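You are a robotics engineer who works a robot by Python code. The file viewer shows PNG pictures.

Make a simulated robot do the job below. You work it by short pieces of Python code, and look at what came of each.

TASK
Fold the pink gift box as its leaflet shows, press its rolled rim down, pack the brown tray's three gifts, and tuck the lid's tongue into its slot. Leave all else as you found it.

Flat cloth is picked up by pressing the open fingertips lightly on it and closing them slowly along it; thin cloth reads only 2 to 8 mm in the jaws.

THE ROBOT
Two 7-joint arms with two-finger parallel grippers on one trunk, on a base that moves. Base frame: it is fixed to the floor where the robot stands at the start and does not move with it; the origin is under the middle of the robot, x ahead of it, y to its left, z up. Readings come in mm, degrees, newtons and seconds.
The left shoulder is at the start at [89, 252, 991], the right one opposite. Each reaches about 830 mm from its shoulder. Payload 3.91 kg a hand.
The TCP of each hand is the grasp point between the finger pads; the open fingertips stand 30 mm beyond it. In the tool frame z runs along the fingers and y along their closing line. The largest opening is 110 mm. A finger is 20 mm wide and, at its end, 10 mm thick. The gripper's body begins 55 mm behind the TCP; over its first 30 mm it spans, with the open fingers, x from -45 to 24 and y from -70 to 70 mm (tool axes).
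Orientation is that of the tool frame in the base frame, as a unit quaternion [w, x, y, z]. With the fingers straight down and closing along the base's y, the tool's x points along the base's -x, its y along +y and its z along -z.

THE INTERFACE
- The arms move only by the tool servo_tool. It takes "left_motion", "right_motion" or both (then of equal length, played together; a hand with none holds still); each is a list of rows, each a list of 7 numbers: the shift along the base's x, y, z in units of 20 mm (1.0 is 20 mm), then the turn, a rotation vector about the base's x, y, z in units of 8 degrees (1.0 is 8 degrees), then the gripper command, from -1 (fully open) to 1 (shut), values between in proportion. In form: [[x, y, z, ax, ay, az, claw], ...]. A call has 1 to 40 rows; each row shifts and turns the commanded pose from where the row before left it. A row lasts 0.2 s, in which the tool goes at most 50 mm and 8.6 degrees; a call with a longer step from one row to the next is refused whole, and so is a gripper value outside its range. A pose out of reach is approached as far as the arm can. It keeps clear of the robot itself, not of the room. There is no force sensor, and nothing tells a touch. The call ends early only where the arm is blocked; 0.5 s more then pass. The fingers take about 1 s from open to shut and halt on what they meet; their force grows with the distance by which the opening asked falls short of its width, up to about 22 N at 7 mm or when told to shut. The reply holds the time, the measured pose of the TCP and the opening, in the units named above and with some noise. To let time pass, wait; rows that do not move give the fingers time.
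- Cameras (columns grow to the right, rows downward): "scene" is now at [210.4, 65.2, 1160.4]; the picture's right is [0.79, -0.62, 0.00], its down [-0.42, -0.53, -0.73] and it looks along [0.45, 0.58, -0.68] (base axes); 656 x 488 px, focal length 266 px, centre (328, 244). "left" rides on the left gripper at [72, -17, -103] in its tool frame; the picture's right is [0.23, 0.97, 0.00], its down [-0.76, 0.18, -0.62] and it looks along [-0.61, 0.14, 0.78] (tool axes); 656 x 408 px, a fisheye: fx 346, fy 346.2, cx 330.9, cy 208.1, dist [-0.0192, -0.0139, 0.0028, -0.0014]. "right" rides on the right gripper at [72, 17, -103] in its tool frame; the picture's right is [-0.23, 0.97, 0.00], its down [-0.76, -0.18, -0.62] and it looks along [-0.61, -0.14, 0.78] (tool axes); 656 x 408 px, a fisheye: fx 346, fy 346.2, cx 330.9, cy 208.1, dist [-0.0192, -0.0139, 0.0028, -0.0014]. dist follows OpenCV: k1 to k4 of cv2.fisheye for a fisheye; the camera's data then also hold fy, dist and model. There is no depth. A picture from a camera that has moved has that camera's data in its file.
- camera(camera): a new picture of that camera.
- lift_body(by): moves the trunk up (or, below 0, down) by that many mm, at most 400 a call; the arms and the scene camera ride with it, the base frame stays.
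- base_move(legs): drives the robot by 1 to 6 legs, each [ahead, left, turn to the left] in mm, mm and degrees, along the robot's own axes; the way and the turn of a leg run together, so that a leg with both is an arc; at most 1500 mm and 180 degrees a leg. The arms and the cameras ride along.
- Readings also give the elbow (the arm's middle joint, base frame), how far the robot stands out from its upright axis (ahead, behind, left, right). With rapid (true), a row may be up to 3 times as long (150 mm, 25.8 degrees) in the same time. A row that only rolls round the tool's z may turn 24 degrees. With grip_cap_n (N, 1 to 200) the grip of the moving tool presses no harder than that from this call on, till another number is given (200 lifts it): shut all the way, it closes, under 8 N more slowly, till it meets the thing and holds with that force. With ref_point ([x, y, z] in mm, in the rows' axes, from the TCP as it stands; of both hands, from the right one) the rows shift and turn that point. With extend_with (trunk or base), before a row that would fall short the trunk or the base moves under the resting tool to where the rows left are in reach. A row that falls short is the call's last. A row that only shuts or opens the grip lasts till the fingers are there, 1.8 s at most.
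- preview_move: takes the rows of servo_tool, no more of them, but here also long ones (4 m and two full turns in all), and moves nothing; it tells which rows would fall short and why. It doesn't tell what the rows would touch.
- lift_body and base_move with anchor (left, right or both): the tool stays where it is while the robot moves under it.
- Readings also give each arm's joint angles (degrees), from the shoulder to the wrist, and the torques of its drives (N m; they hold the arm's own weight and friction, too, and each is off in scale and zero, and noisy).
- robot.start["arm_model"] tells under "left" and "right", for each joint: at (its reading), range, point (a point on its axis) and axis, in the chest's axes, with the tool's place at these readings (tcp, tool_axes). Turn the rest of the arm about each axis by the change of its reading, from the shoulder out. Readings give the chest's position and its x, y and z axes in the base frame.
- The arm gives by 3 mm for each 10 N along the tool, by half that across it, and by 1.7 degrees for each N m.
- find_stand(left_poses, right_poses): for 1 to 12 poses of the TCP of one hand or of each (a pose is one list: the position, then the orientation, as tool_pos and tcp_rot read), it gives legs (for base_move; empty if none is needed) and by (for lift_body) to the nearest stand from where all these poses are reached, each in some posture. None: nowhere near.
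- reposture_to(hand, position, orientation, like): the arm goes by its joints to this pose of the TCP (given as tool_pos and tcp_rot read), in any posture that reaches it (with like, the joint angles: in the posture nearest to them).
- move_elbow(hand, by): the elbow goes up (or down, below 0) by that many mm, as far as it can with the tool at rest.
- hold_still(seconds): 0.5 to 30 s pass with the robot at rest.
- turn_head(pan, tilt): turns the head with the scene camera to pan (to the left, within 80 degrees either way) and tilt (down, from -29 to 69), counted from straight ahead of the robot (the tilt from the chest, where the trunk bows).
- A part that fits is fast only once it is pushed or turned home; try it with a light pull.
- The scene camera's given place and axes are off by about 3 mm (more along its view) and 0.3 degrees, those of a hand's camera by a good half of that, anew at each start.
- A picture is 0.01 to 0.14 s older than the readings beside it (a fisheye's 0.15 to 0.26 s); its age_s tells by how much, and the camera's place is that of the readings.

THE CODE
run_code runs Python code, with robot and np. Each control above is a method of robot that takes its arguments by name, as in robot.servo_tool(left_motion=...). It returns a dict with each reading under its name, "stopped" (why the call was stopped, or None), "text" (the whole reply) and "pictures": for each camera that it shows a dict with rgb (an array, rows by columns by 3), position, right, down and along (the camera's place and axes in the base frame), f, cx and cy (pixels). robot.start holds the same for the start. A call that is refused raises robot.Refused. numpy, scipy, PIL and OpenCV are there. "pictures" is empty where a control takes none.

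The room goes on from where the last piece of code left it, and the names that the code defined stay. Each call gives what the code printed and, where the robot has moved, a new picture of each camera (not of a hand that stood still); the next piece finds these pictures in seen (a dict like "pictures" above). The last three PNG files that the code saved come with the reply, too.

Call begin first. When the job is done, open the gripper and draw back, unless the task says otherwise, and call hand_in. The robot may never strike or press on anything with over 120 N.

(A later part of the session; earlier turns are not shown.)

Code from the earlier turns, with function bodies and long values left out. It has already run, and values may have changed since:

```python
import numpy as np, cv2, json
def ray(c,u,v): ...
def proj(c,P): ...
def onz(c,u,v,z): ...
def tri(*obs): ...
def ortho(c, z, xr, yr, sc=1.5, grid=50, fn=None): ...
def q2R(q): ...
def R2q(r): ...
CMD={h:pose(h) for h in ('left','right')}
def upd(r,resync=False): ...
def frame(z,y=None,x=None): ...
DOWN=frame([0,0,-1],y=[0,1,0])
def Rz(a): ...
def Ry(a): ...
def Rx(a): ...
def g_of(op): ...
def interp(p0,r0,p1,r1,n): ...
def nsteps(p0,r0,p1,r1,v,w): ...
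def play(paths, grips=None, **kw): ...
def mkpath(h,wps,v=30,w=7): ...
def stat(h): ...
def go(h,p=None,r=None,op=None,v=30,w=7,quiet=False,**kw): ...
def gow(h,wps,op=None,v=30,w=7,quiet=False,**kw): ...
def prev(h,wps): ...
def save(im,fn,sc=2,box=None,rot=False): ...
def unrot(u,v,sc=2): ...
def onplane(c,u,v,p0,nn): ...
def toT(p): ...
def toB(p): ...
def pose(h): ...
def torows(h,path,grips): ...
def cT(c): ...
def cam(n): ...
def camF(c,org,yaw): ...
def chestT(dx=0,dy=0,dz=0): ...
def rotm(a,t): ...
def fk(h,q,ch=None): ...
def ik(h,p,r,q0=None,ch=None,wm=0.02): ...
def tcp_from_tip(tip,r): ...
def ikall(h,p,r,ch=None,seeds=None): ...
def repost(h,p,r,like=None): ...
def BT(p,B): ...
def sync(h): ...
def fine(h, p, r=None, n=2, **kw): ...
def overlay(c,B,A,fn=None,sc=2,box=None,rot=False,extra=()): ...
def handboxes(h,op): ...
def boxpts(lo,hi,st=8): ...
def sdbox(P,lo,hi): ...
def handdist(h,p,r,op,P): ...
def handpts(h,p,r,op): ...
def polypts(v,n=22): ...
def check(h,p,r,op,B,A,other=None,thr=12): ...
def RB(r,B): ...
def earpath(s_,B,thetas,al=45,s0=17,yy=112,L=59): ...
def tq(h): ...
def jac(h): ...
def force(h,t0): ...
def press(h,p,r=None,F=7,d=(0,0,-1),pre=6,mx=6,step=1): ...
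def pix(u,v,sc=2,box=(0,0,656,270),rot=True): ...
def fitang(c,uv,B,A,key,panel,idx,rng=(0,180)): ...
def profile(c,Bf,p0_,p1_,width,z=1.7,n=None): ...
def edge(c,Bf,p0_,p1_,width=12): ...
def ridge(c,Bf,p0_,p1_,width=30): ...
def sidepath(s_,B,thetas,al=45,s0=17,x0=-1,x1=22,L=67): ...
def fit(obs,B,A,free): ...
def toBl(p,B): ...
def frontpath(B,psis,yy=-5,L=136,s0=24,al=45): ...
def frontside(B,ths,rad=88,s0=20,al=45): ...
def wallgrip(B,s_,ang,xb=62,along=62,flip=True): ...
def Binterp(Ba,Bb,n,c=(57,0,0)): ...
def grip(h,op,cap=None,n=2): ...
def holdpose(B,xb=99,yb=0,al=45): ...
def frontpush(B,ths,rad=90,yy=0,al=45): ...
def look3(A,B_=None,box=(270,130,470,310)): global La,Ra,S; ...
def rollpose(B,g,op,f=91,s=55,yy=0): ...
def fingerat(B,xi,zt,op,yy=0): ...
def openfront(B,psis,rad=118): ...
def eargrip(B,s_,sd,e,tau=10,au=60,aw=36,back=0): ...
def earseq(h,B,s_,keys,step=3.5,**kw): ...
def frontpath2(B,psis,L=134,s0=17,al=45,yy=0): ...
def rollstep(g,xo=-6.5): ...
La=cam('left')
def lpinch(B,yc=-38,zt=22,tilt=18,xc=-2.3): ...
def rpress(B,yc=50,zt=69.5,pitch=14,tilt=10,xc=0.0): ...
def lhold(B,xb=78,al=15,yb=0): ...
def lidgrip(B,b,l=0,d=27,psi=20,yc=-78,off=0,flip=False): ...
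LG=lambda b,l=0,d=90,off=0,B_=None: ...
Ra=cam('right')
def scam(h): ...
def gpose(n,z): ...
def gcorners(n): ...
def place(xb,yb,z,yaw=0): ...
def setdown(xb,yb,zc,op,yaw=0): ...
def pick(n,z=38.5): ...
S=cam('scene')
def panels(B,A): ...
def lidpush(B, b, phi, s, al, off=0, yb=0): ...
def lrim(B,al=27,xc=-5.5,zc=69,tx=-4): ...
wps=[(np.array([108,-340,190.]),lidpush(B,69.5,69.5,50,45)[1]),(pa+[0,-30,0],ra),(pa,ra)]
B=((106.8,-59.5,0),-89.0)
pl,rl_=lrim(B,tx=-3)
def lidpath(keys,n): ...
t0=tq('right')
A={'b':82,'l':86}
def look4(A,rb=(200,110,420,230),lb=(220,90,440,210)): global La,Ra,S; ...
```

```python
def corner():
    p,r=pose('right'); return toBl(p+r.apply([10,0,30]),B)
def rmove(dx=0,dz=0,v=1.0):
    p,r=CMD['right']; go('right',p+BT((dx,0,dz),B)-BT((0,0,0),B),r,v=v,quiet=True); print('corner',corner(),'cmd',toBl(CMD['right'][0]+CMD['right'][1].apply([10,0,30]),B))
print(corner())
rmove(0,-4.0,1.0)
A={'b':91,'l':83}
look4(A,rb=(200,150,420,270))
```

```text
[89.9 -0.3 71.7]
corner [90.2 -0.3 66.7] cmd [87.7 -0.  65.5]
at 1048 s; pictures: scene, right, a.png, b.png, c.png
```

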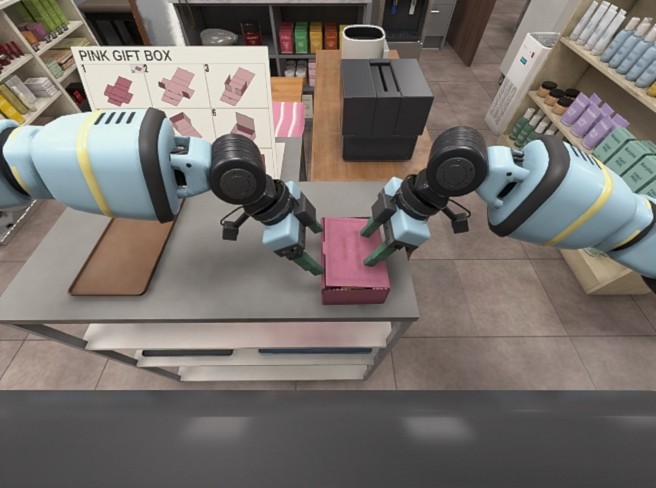

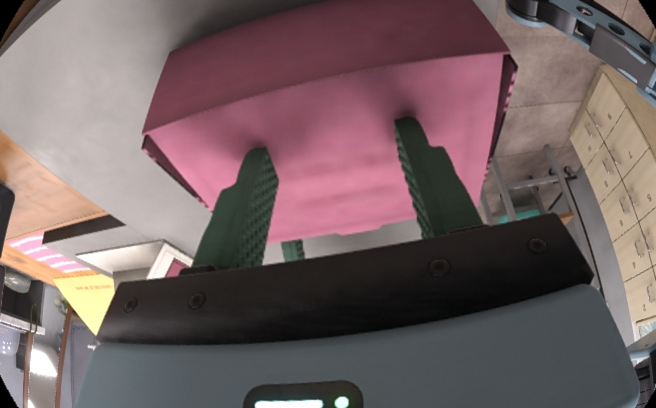

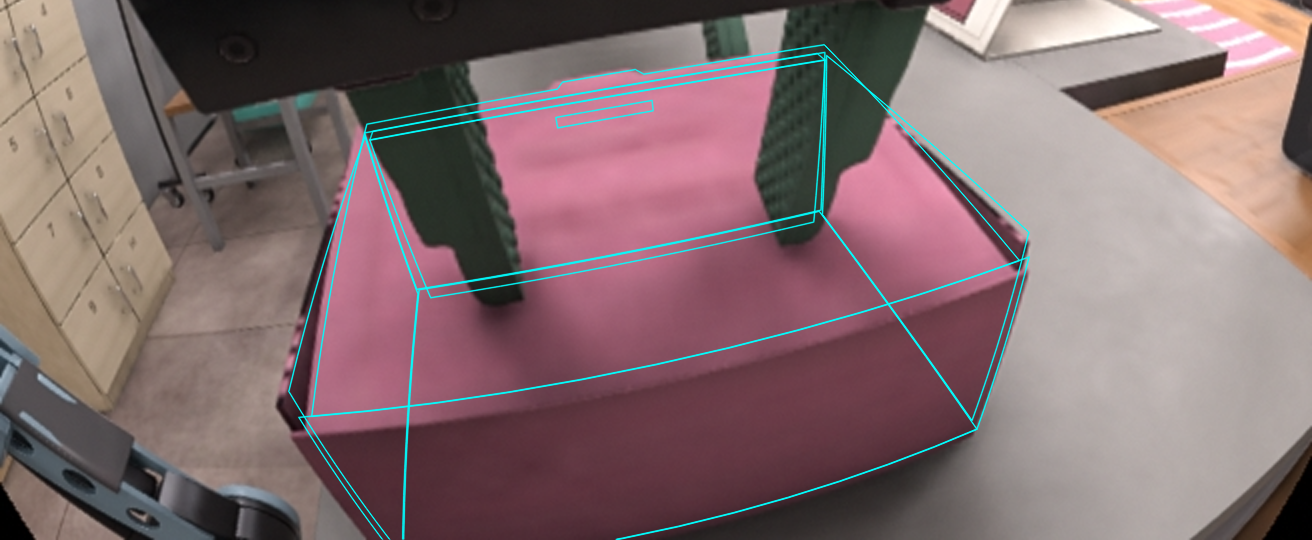

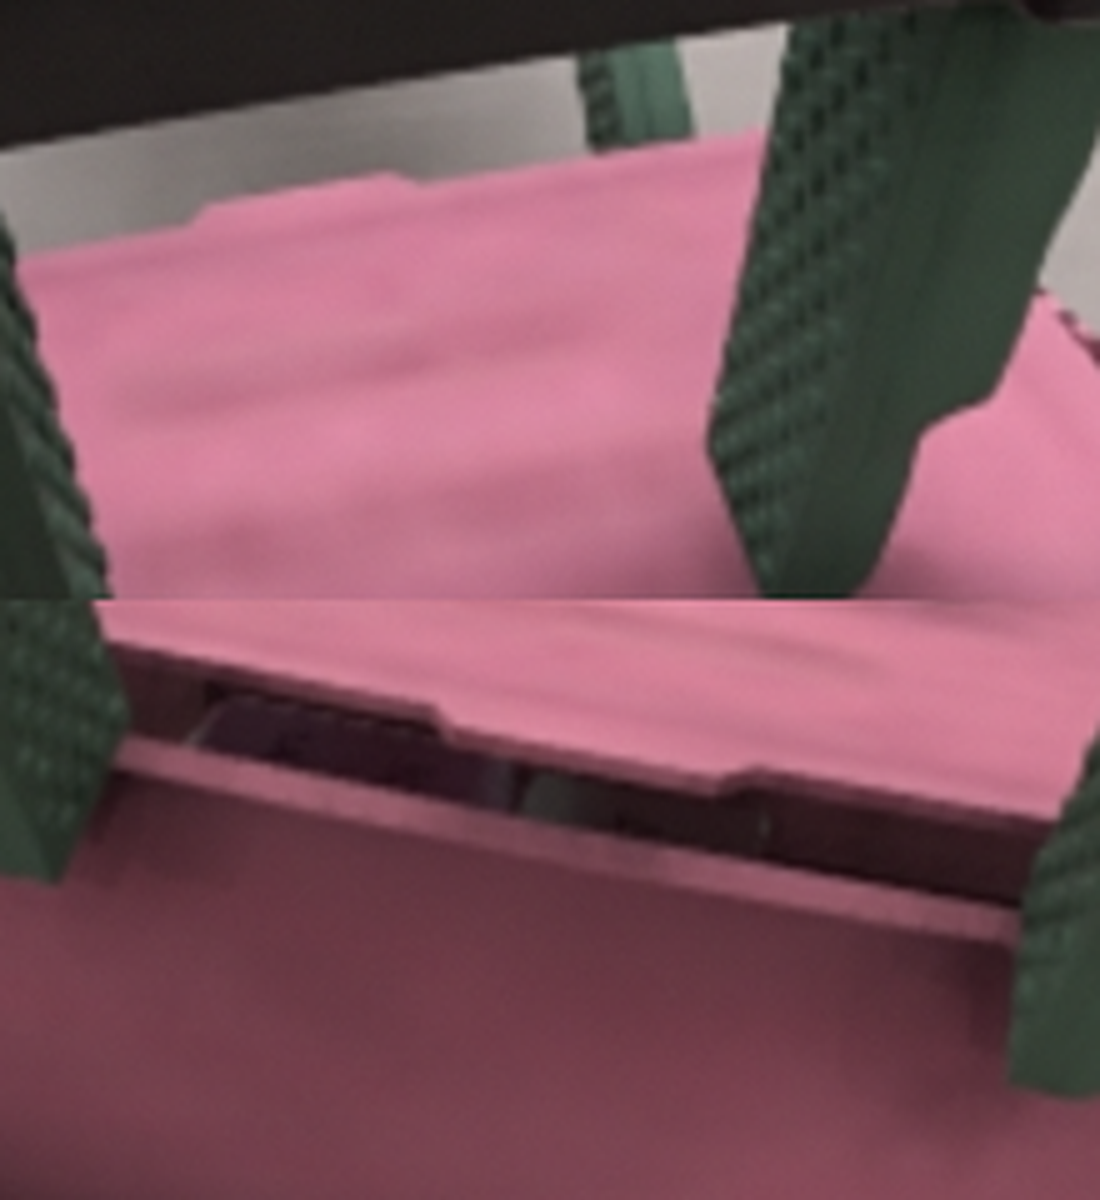

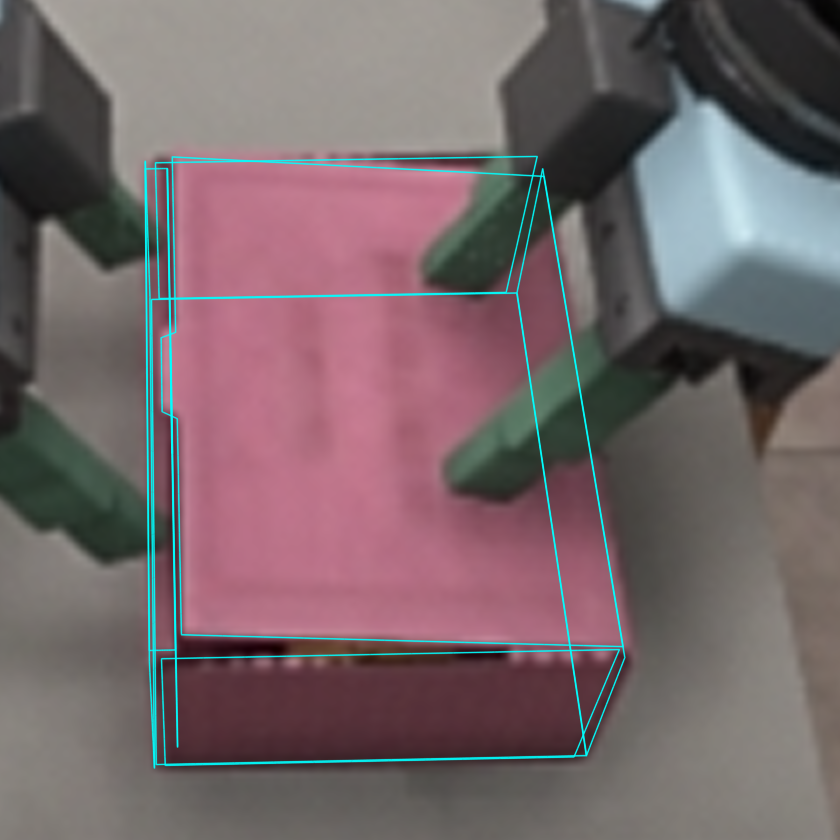

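```python
rmove(6,0,1.0)
A={'b':85,'l':89}
look4(A,rb=(200,150,420,270))
```

```text
corner [96.7 -1.3 66.5] cmd [93.7 -0.  65.5]
at 1050 s; pictures: scene, right, a.png, b.png, c.png
```

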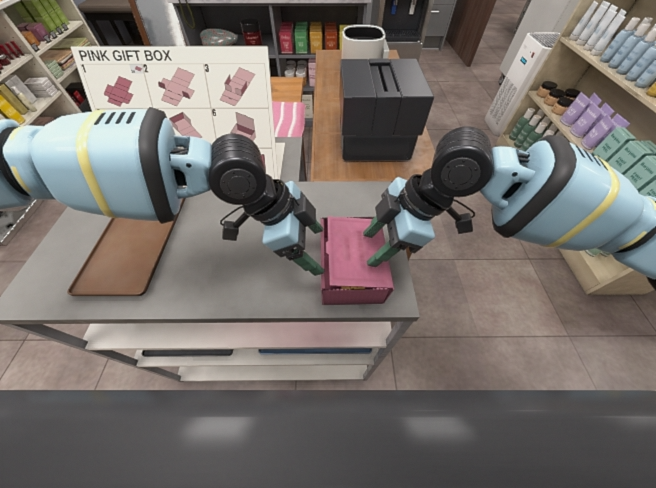

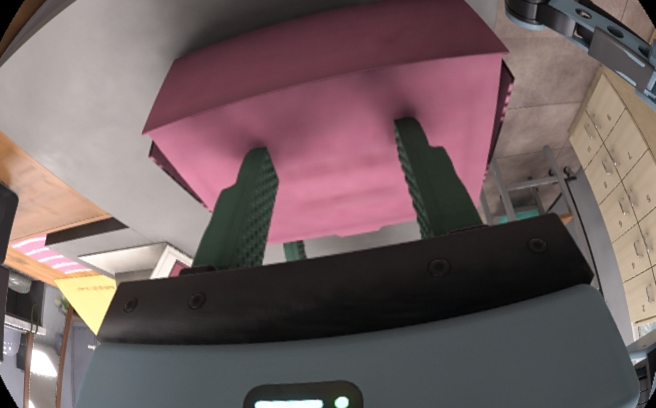

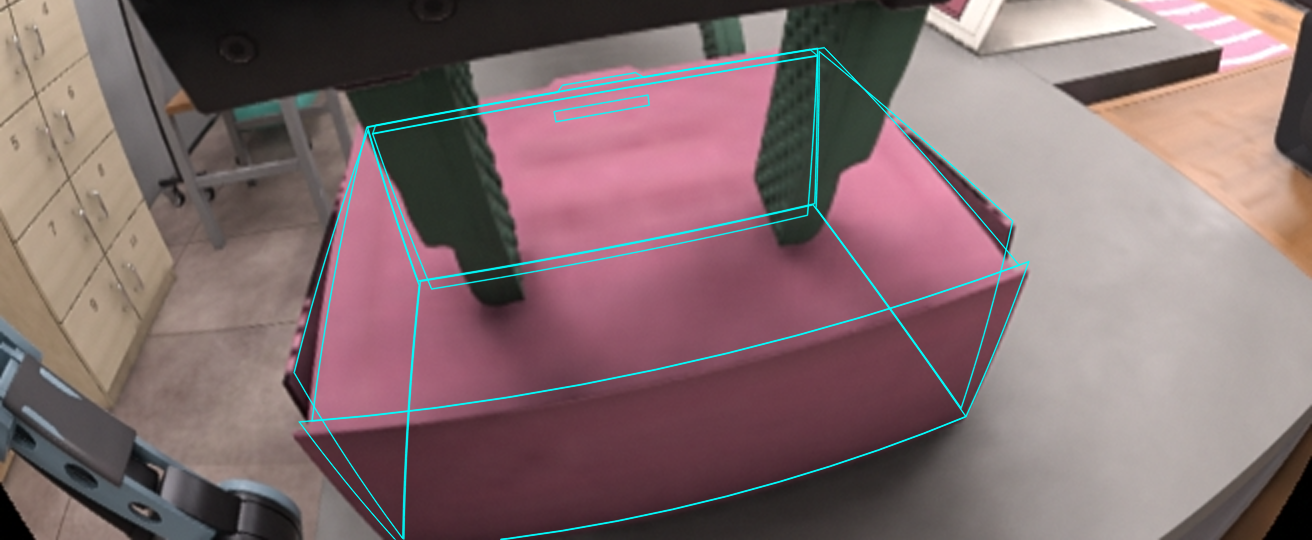

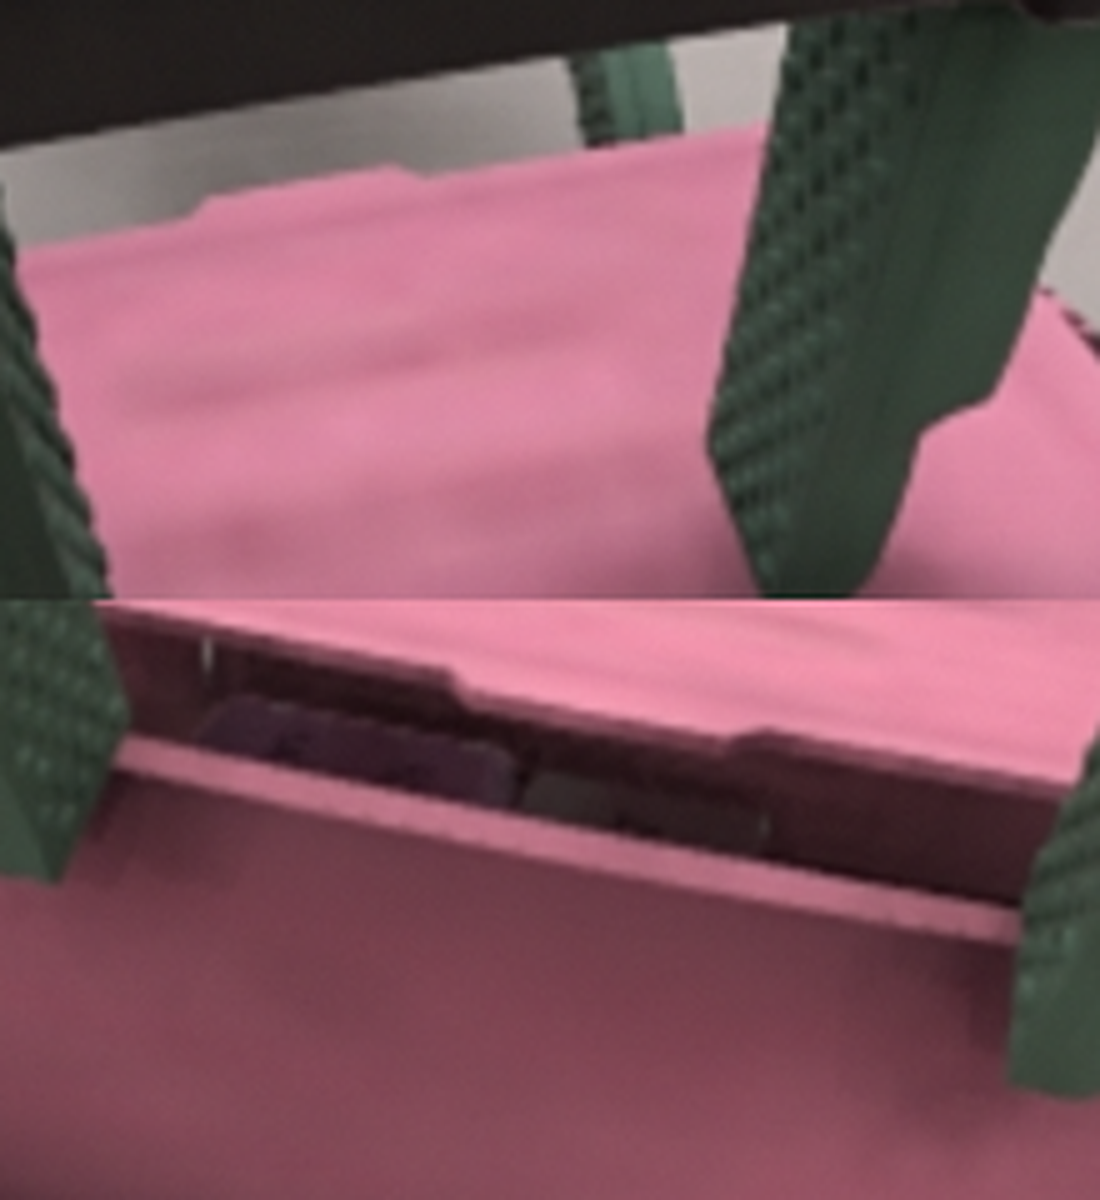

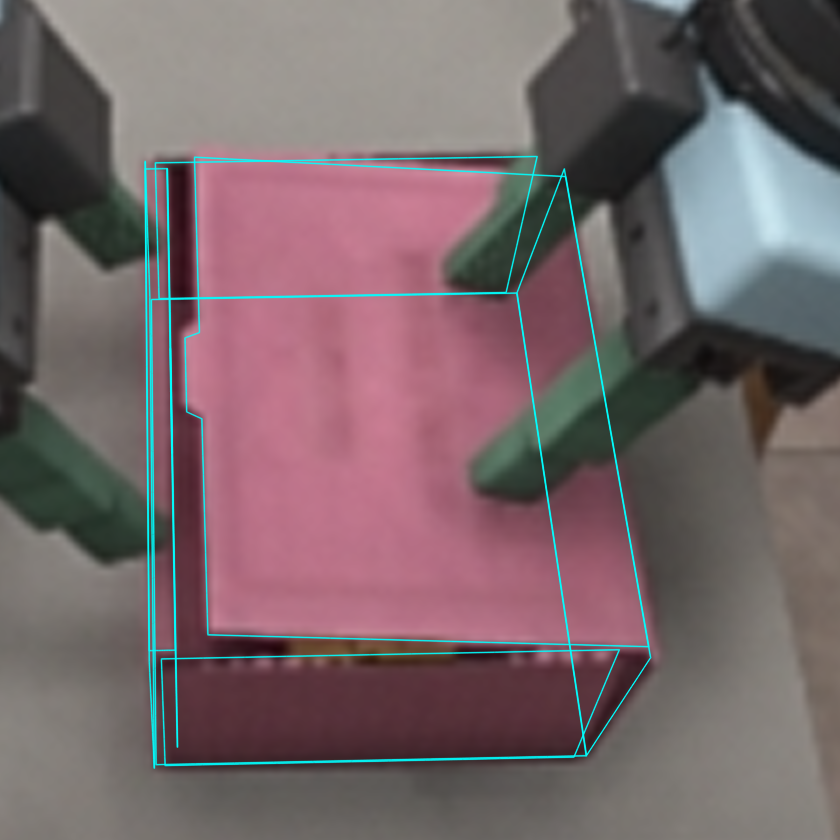

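```python
rmove(-1,-2.2,0.6)
A={'b':86,'l':92}
look4(A,rb=(200,150,420,270))
```

```text
corner [94.1 -0.5 65. ] cmd [92.7 -0.  63.3]
at 1052 s; pictures: scene, a.png, b.png, c.png
```

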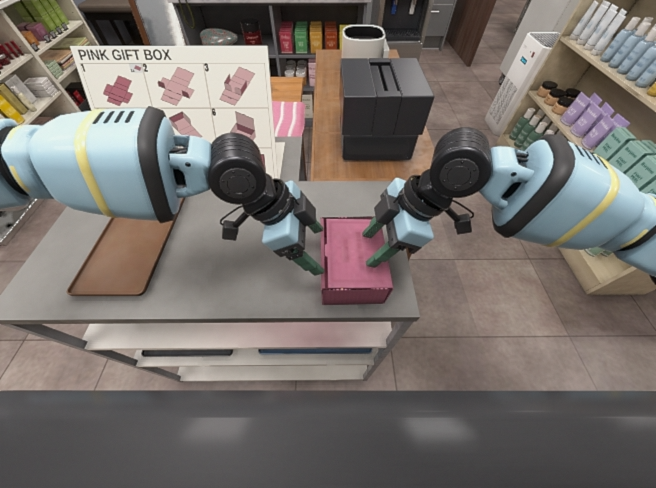

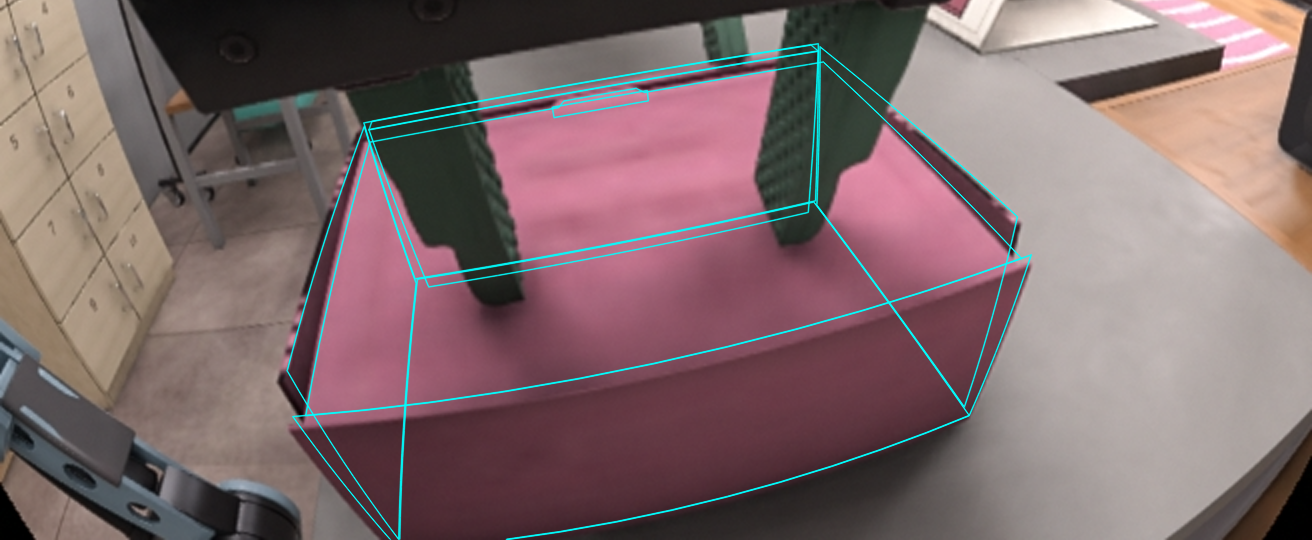

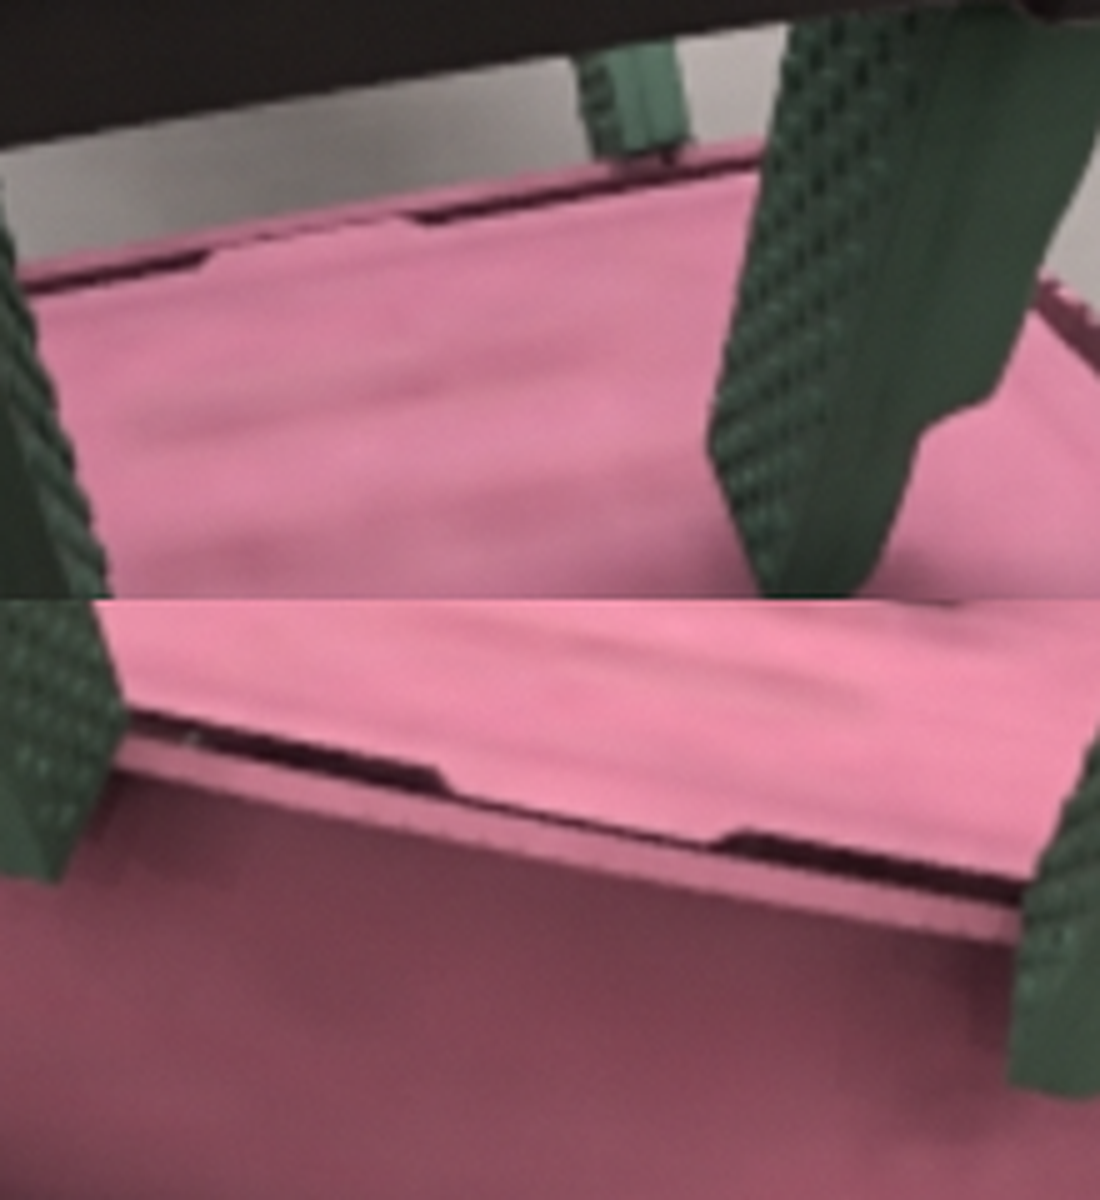

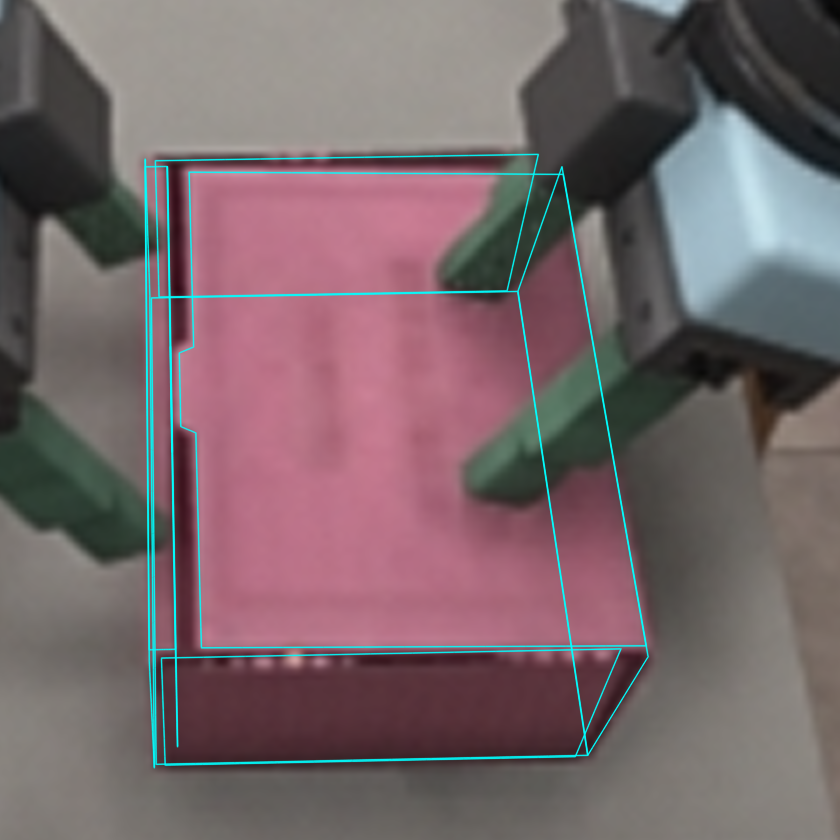

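```python
rmove(0,-1.2,0.4)
A={'b':86.5,'l':94}
look4(A,rb=(200,150,420,270))
```

```text
corner [94.7 -0.5 63.2] cmd [92.7 -0.  62.1]
at 1053 s; pictures: scene, a.png, b.png, c.png
```

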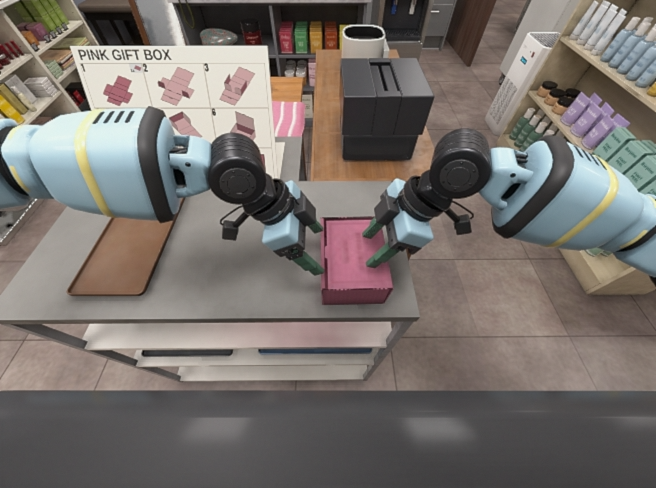

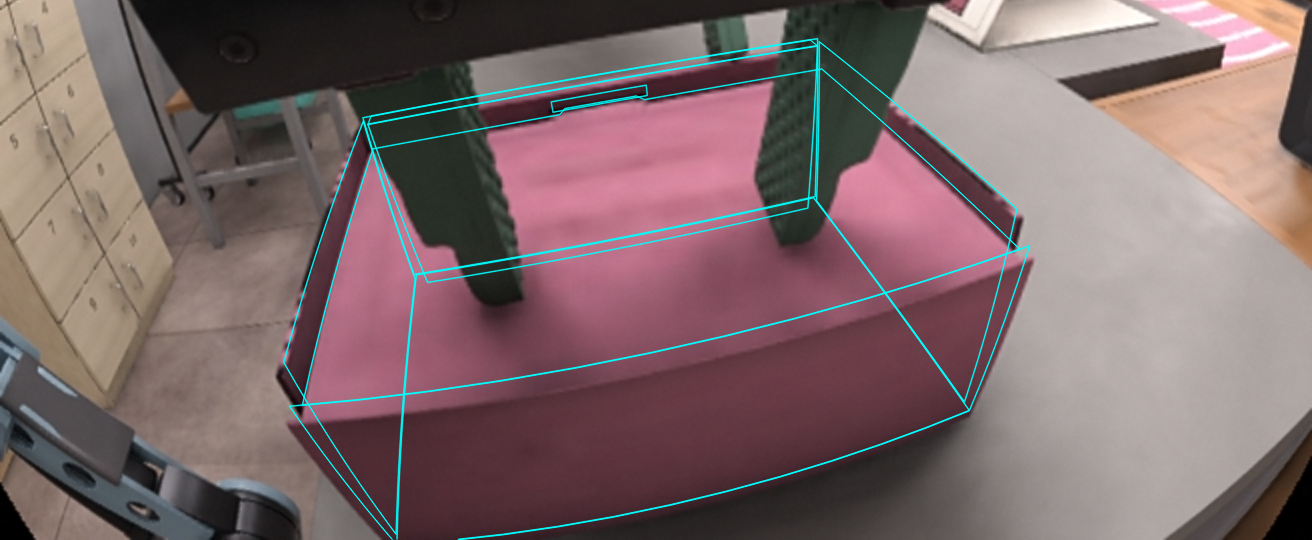

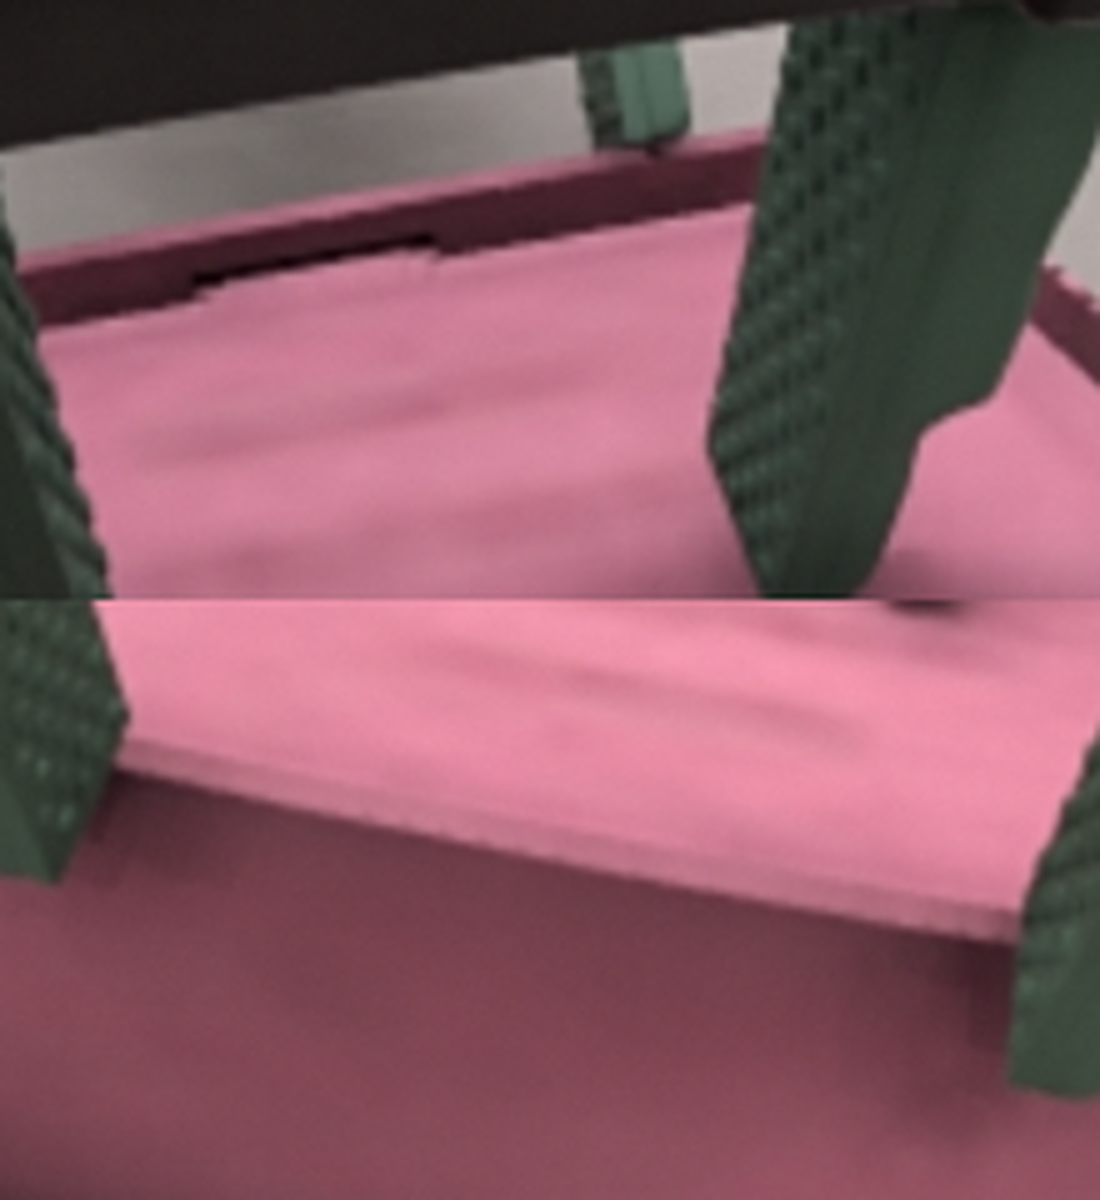

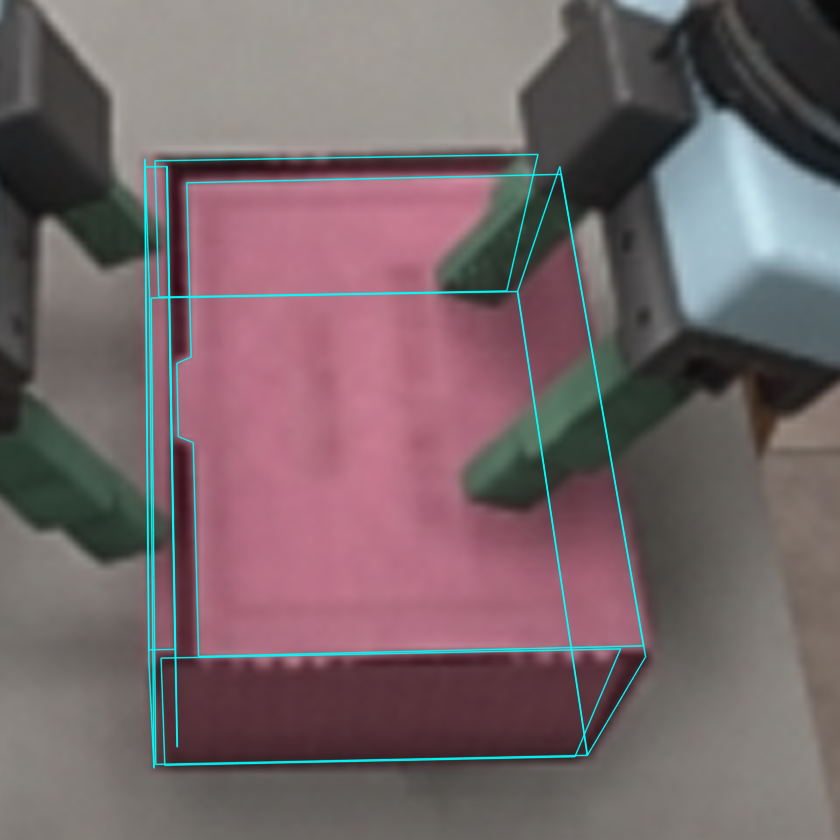

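```python
rmove(-7,0.3,0.8)
A={'b':91,'l':89}
look4(A,rb=(200,150,420,270))
```

```text
corner [87.7  0.  64.7] cmd [85.7 -0.  62.4]
at 1055 s; pictures: scene, right, a.png, b.png, c.png
```

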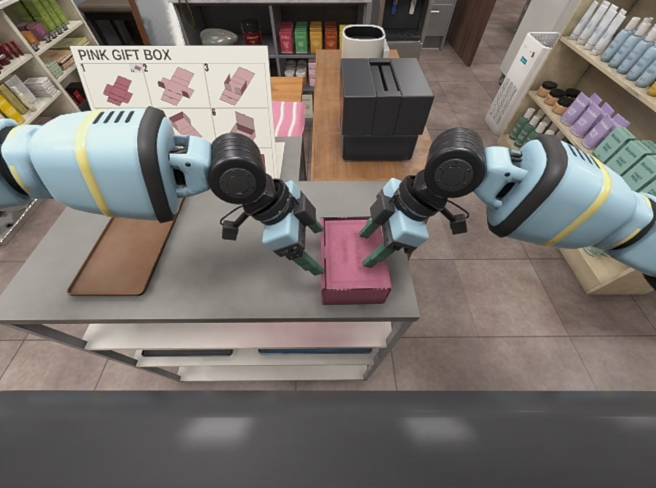

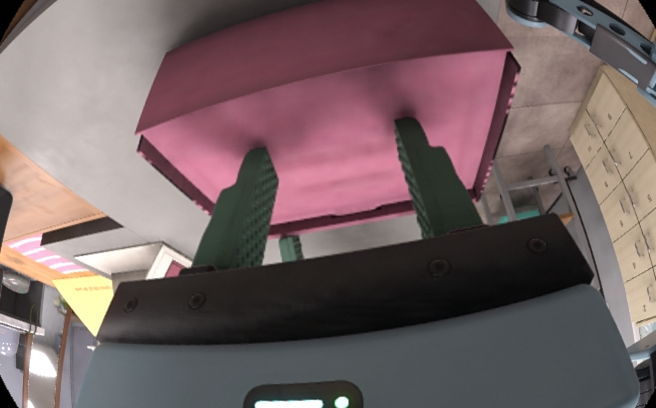

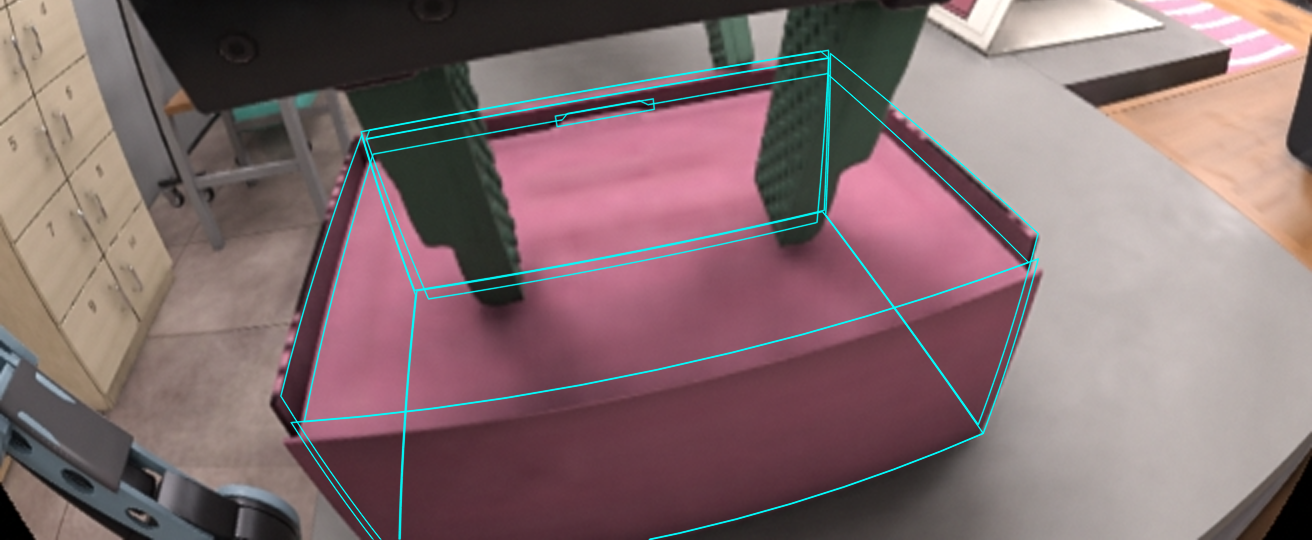

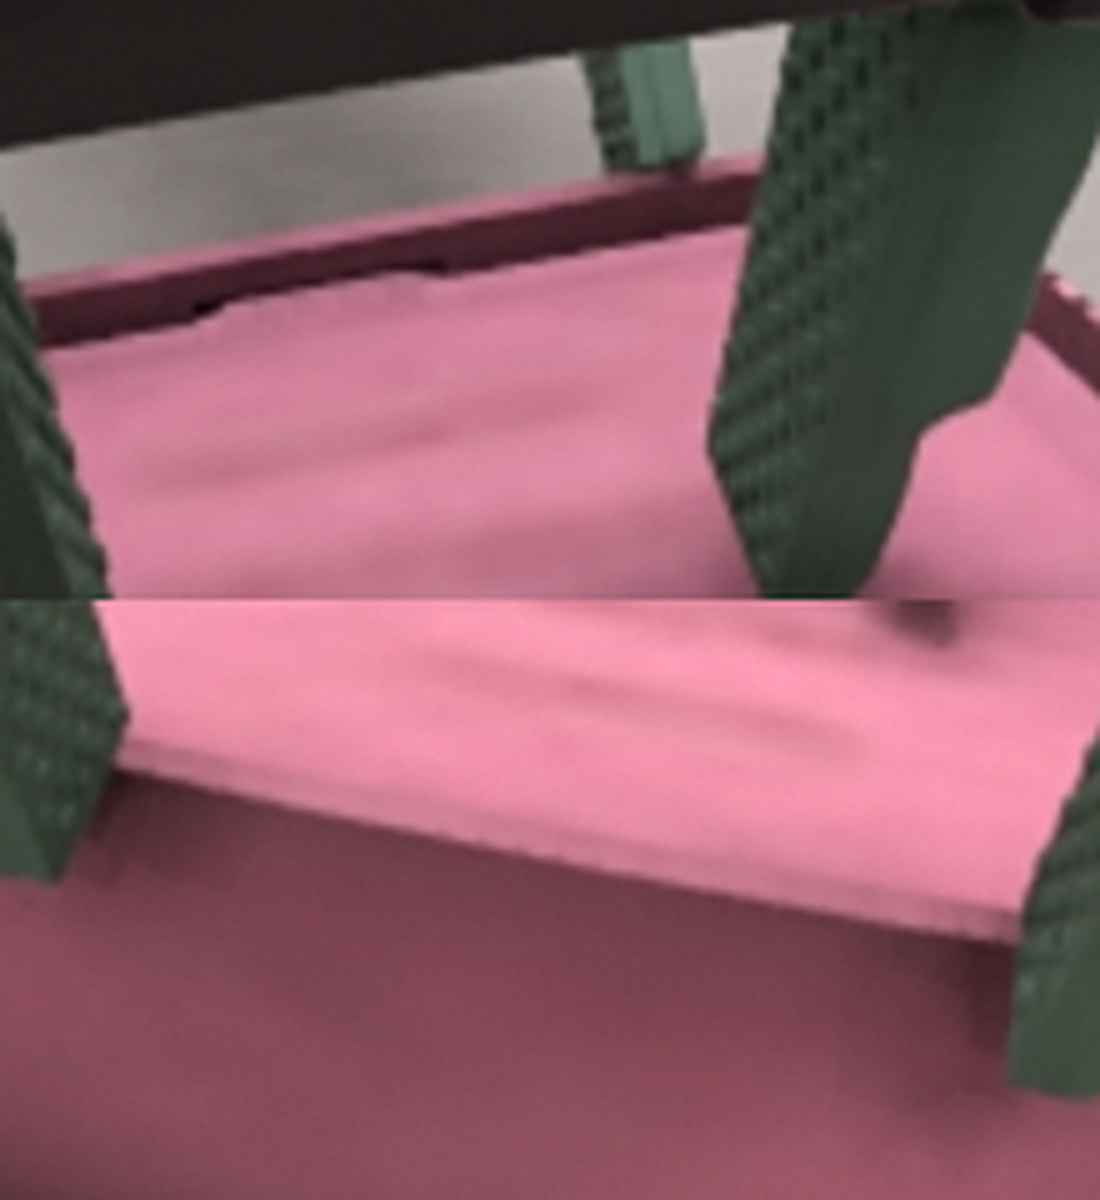

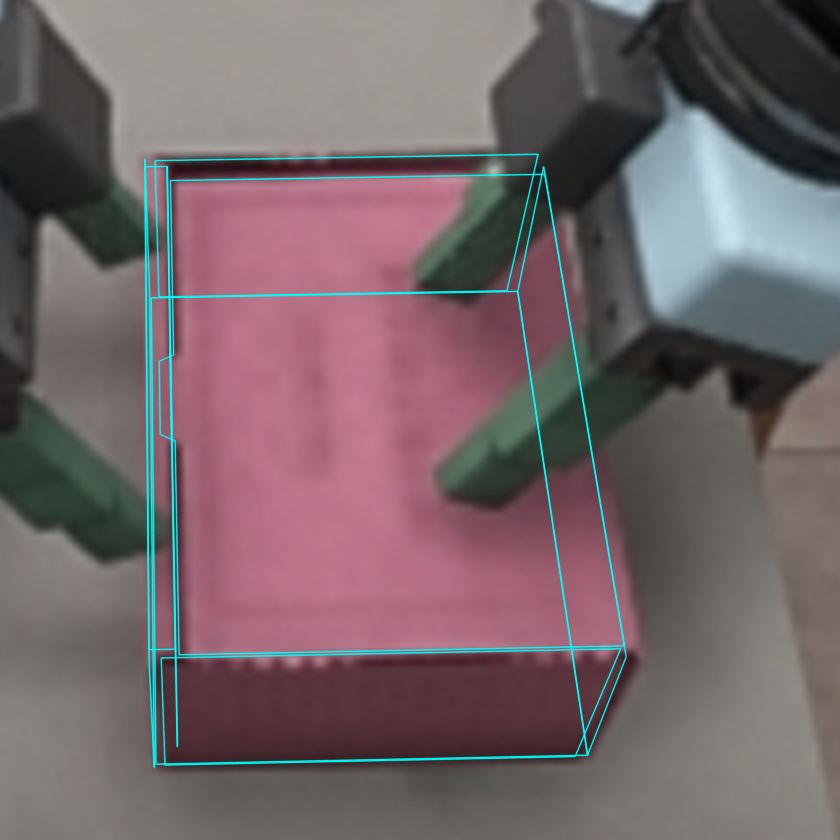

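```python
rmove(-1.5,-2.0,0.7)
rmove(-5,0,1.0)
A={'b':91,'l':89}
look4(A,rb=(200,150,420,270))
```

```text
corner [87.1 -1.4 63.5] cmd [84.2 -0.  60.4]
corner [83.5 -0.4 63.7] cmd [79.2  0.  60.4]
at 1058 s; pictures: scene, right, a.png, b.png, c.png
```

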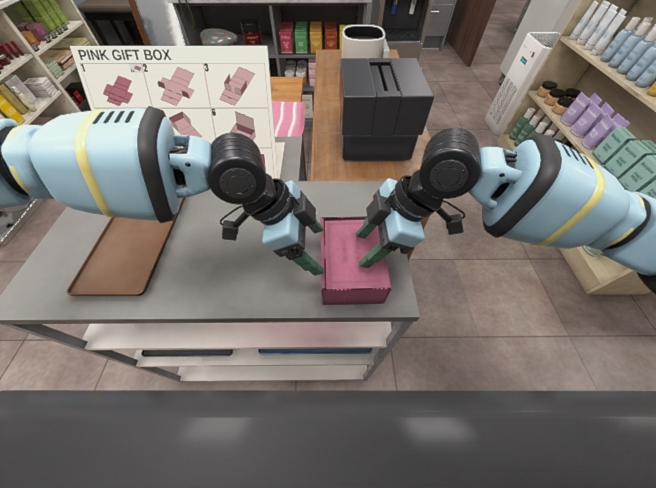

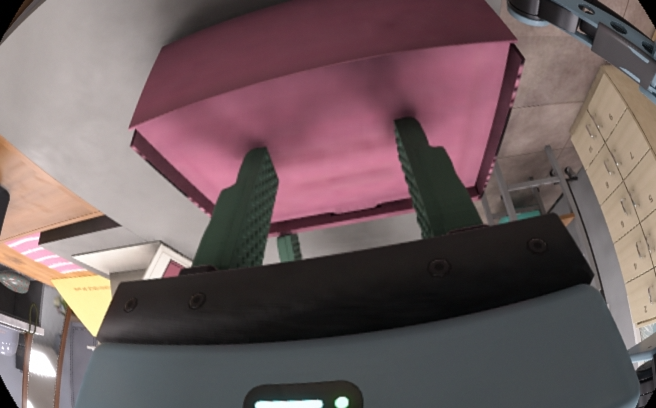

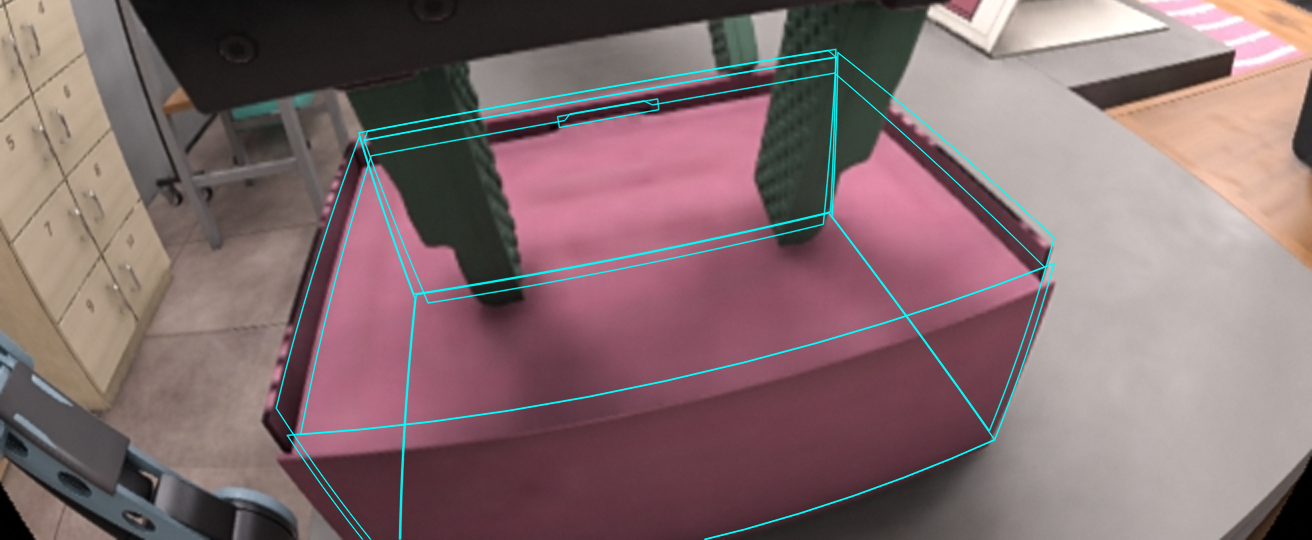

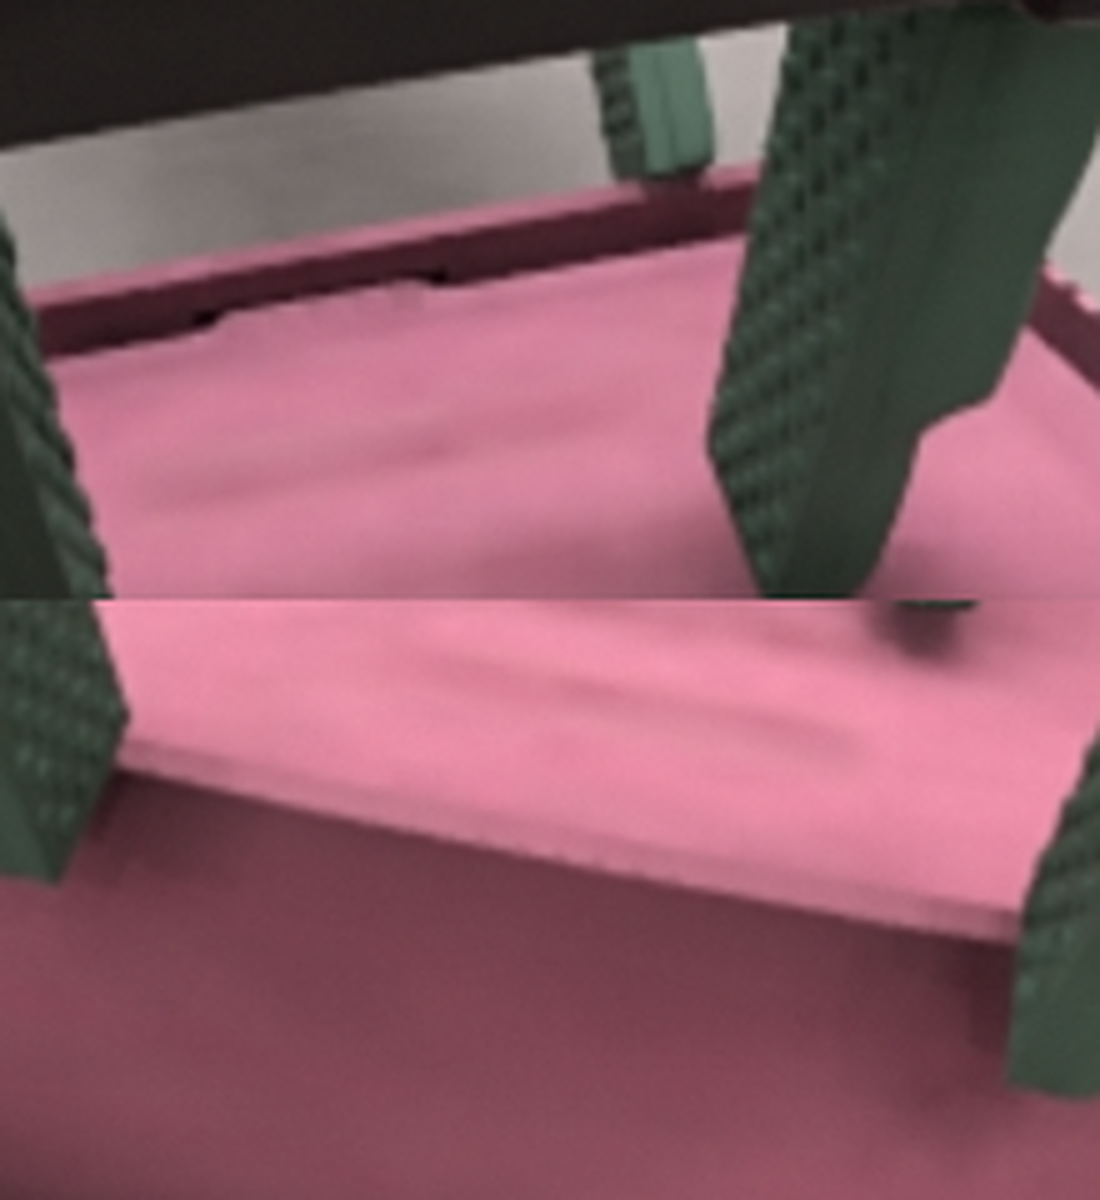

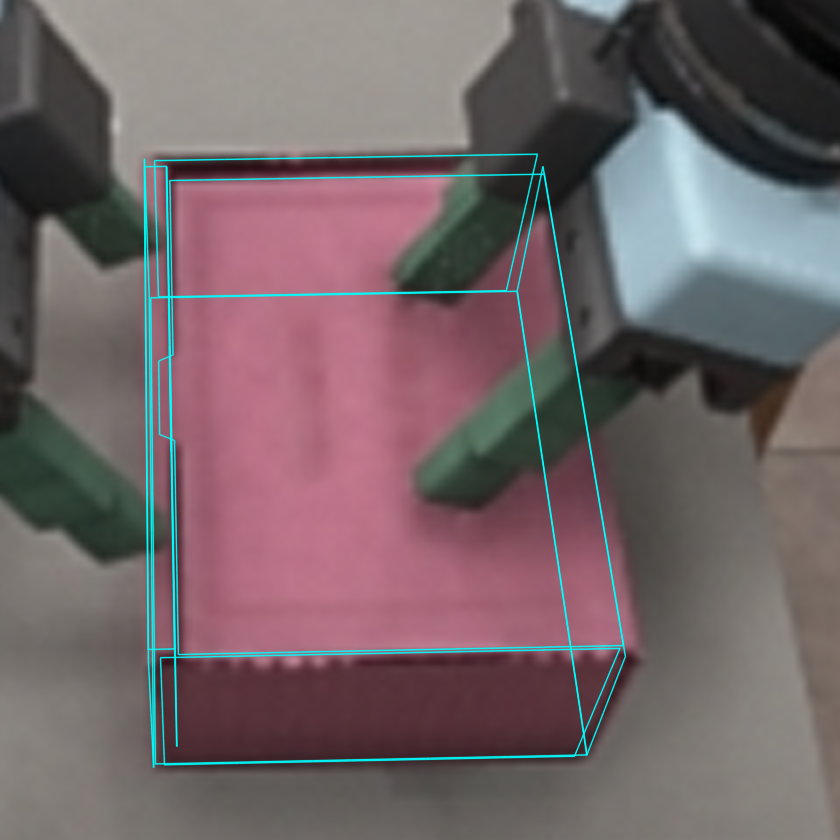

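```python
rmove(1,4,1.0); rmove(0,14,5)
def backpush(x,z=54,al=60):
    r=Rz(180)*Ry(-al)*DOWN
    # upper/front corner of the tip at (x,z)
    return BT(np.array([x,0,z])-r.apply([-10,0,30]),B),RB(r,B)
wps=[backpush(135,95,45),backpush(132,56,60)]
for p,r in mkpath('right',wps,10,6): 
    c=check('right',p,r,56,B,A,thr=10)
    if c: print(p,c)
print(check('right',*backpush(114,56,60),56,B,A,thr=15))
look4(A,rb=(200,150,420,270))
```

```text
corner [81.  -0.4 67.2] cmd [80.2  0.  64.4]
corner [81.3  0.9 79.6] cmd [80.2  0.  78.4]
['back~tip+ 1.0', 'lid~tip+ 7.0']
at 1061 s; pictures: scene, right, a.png, b.png, c.png
```

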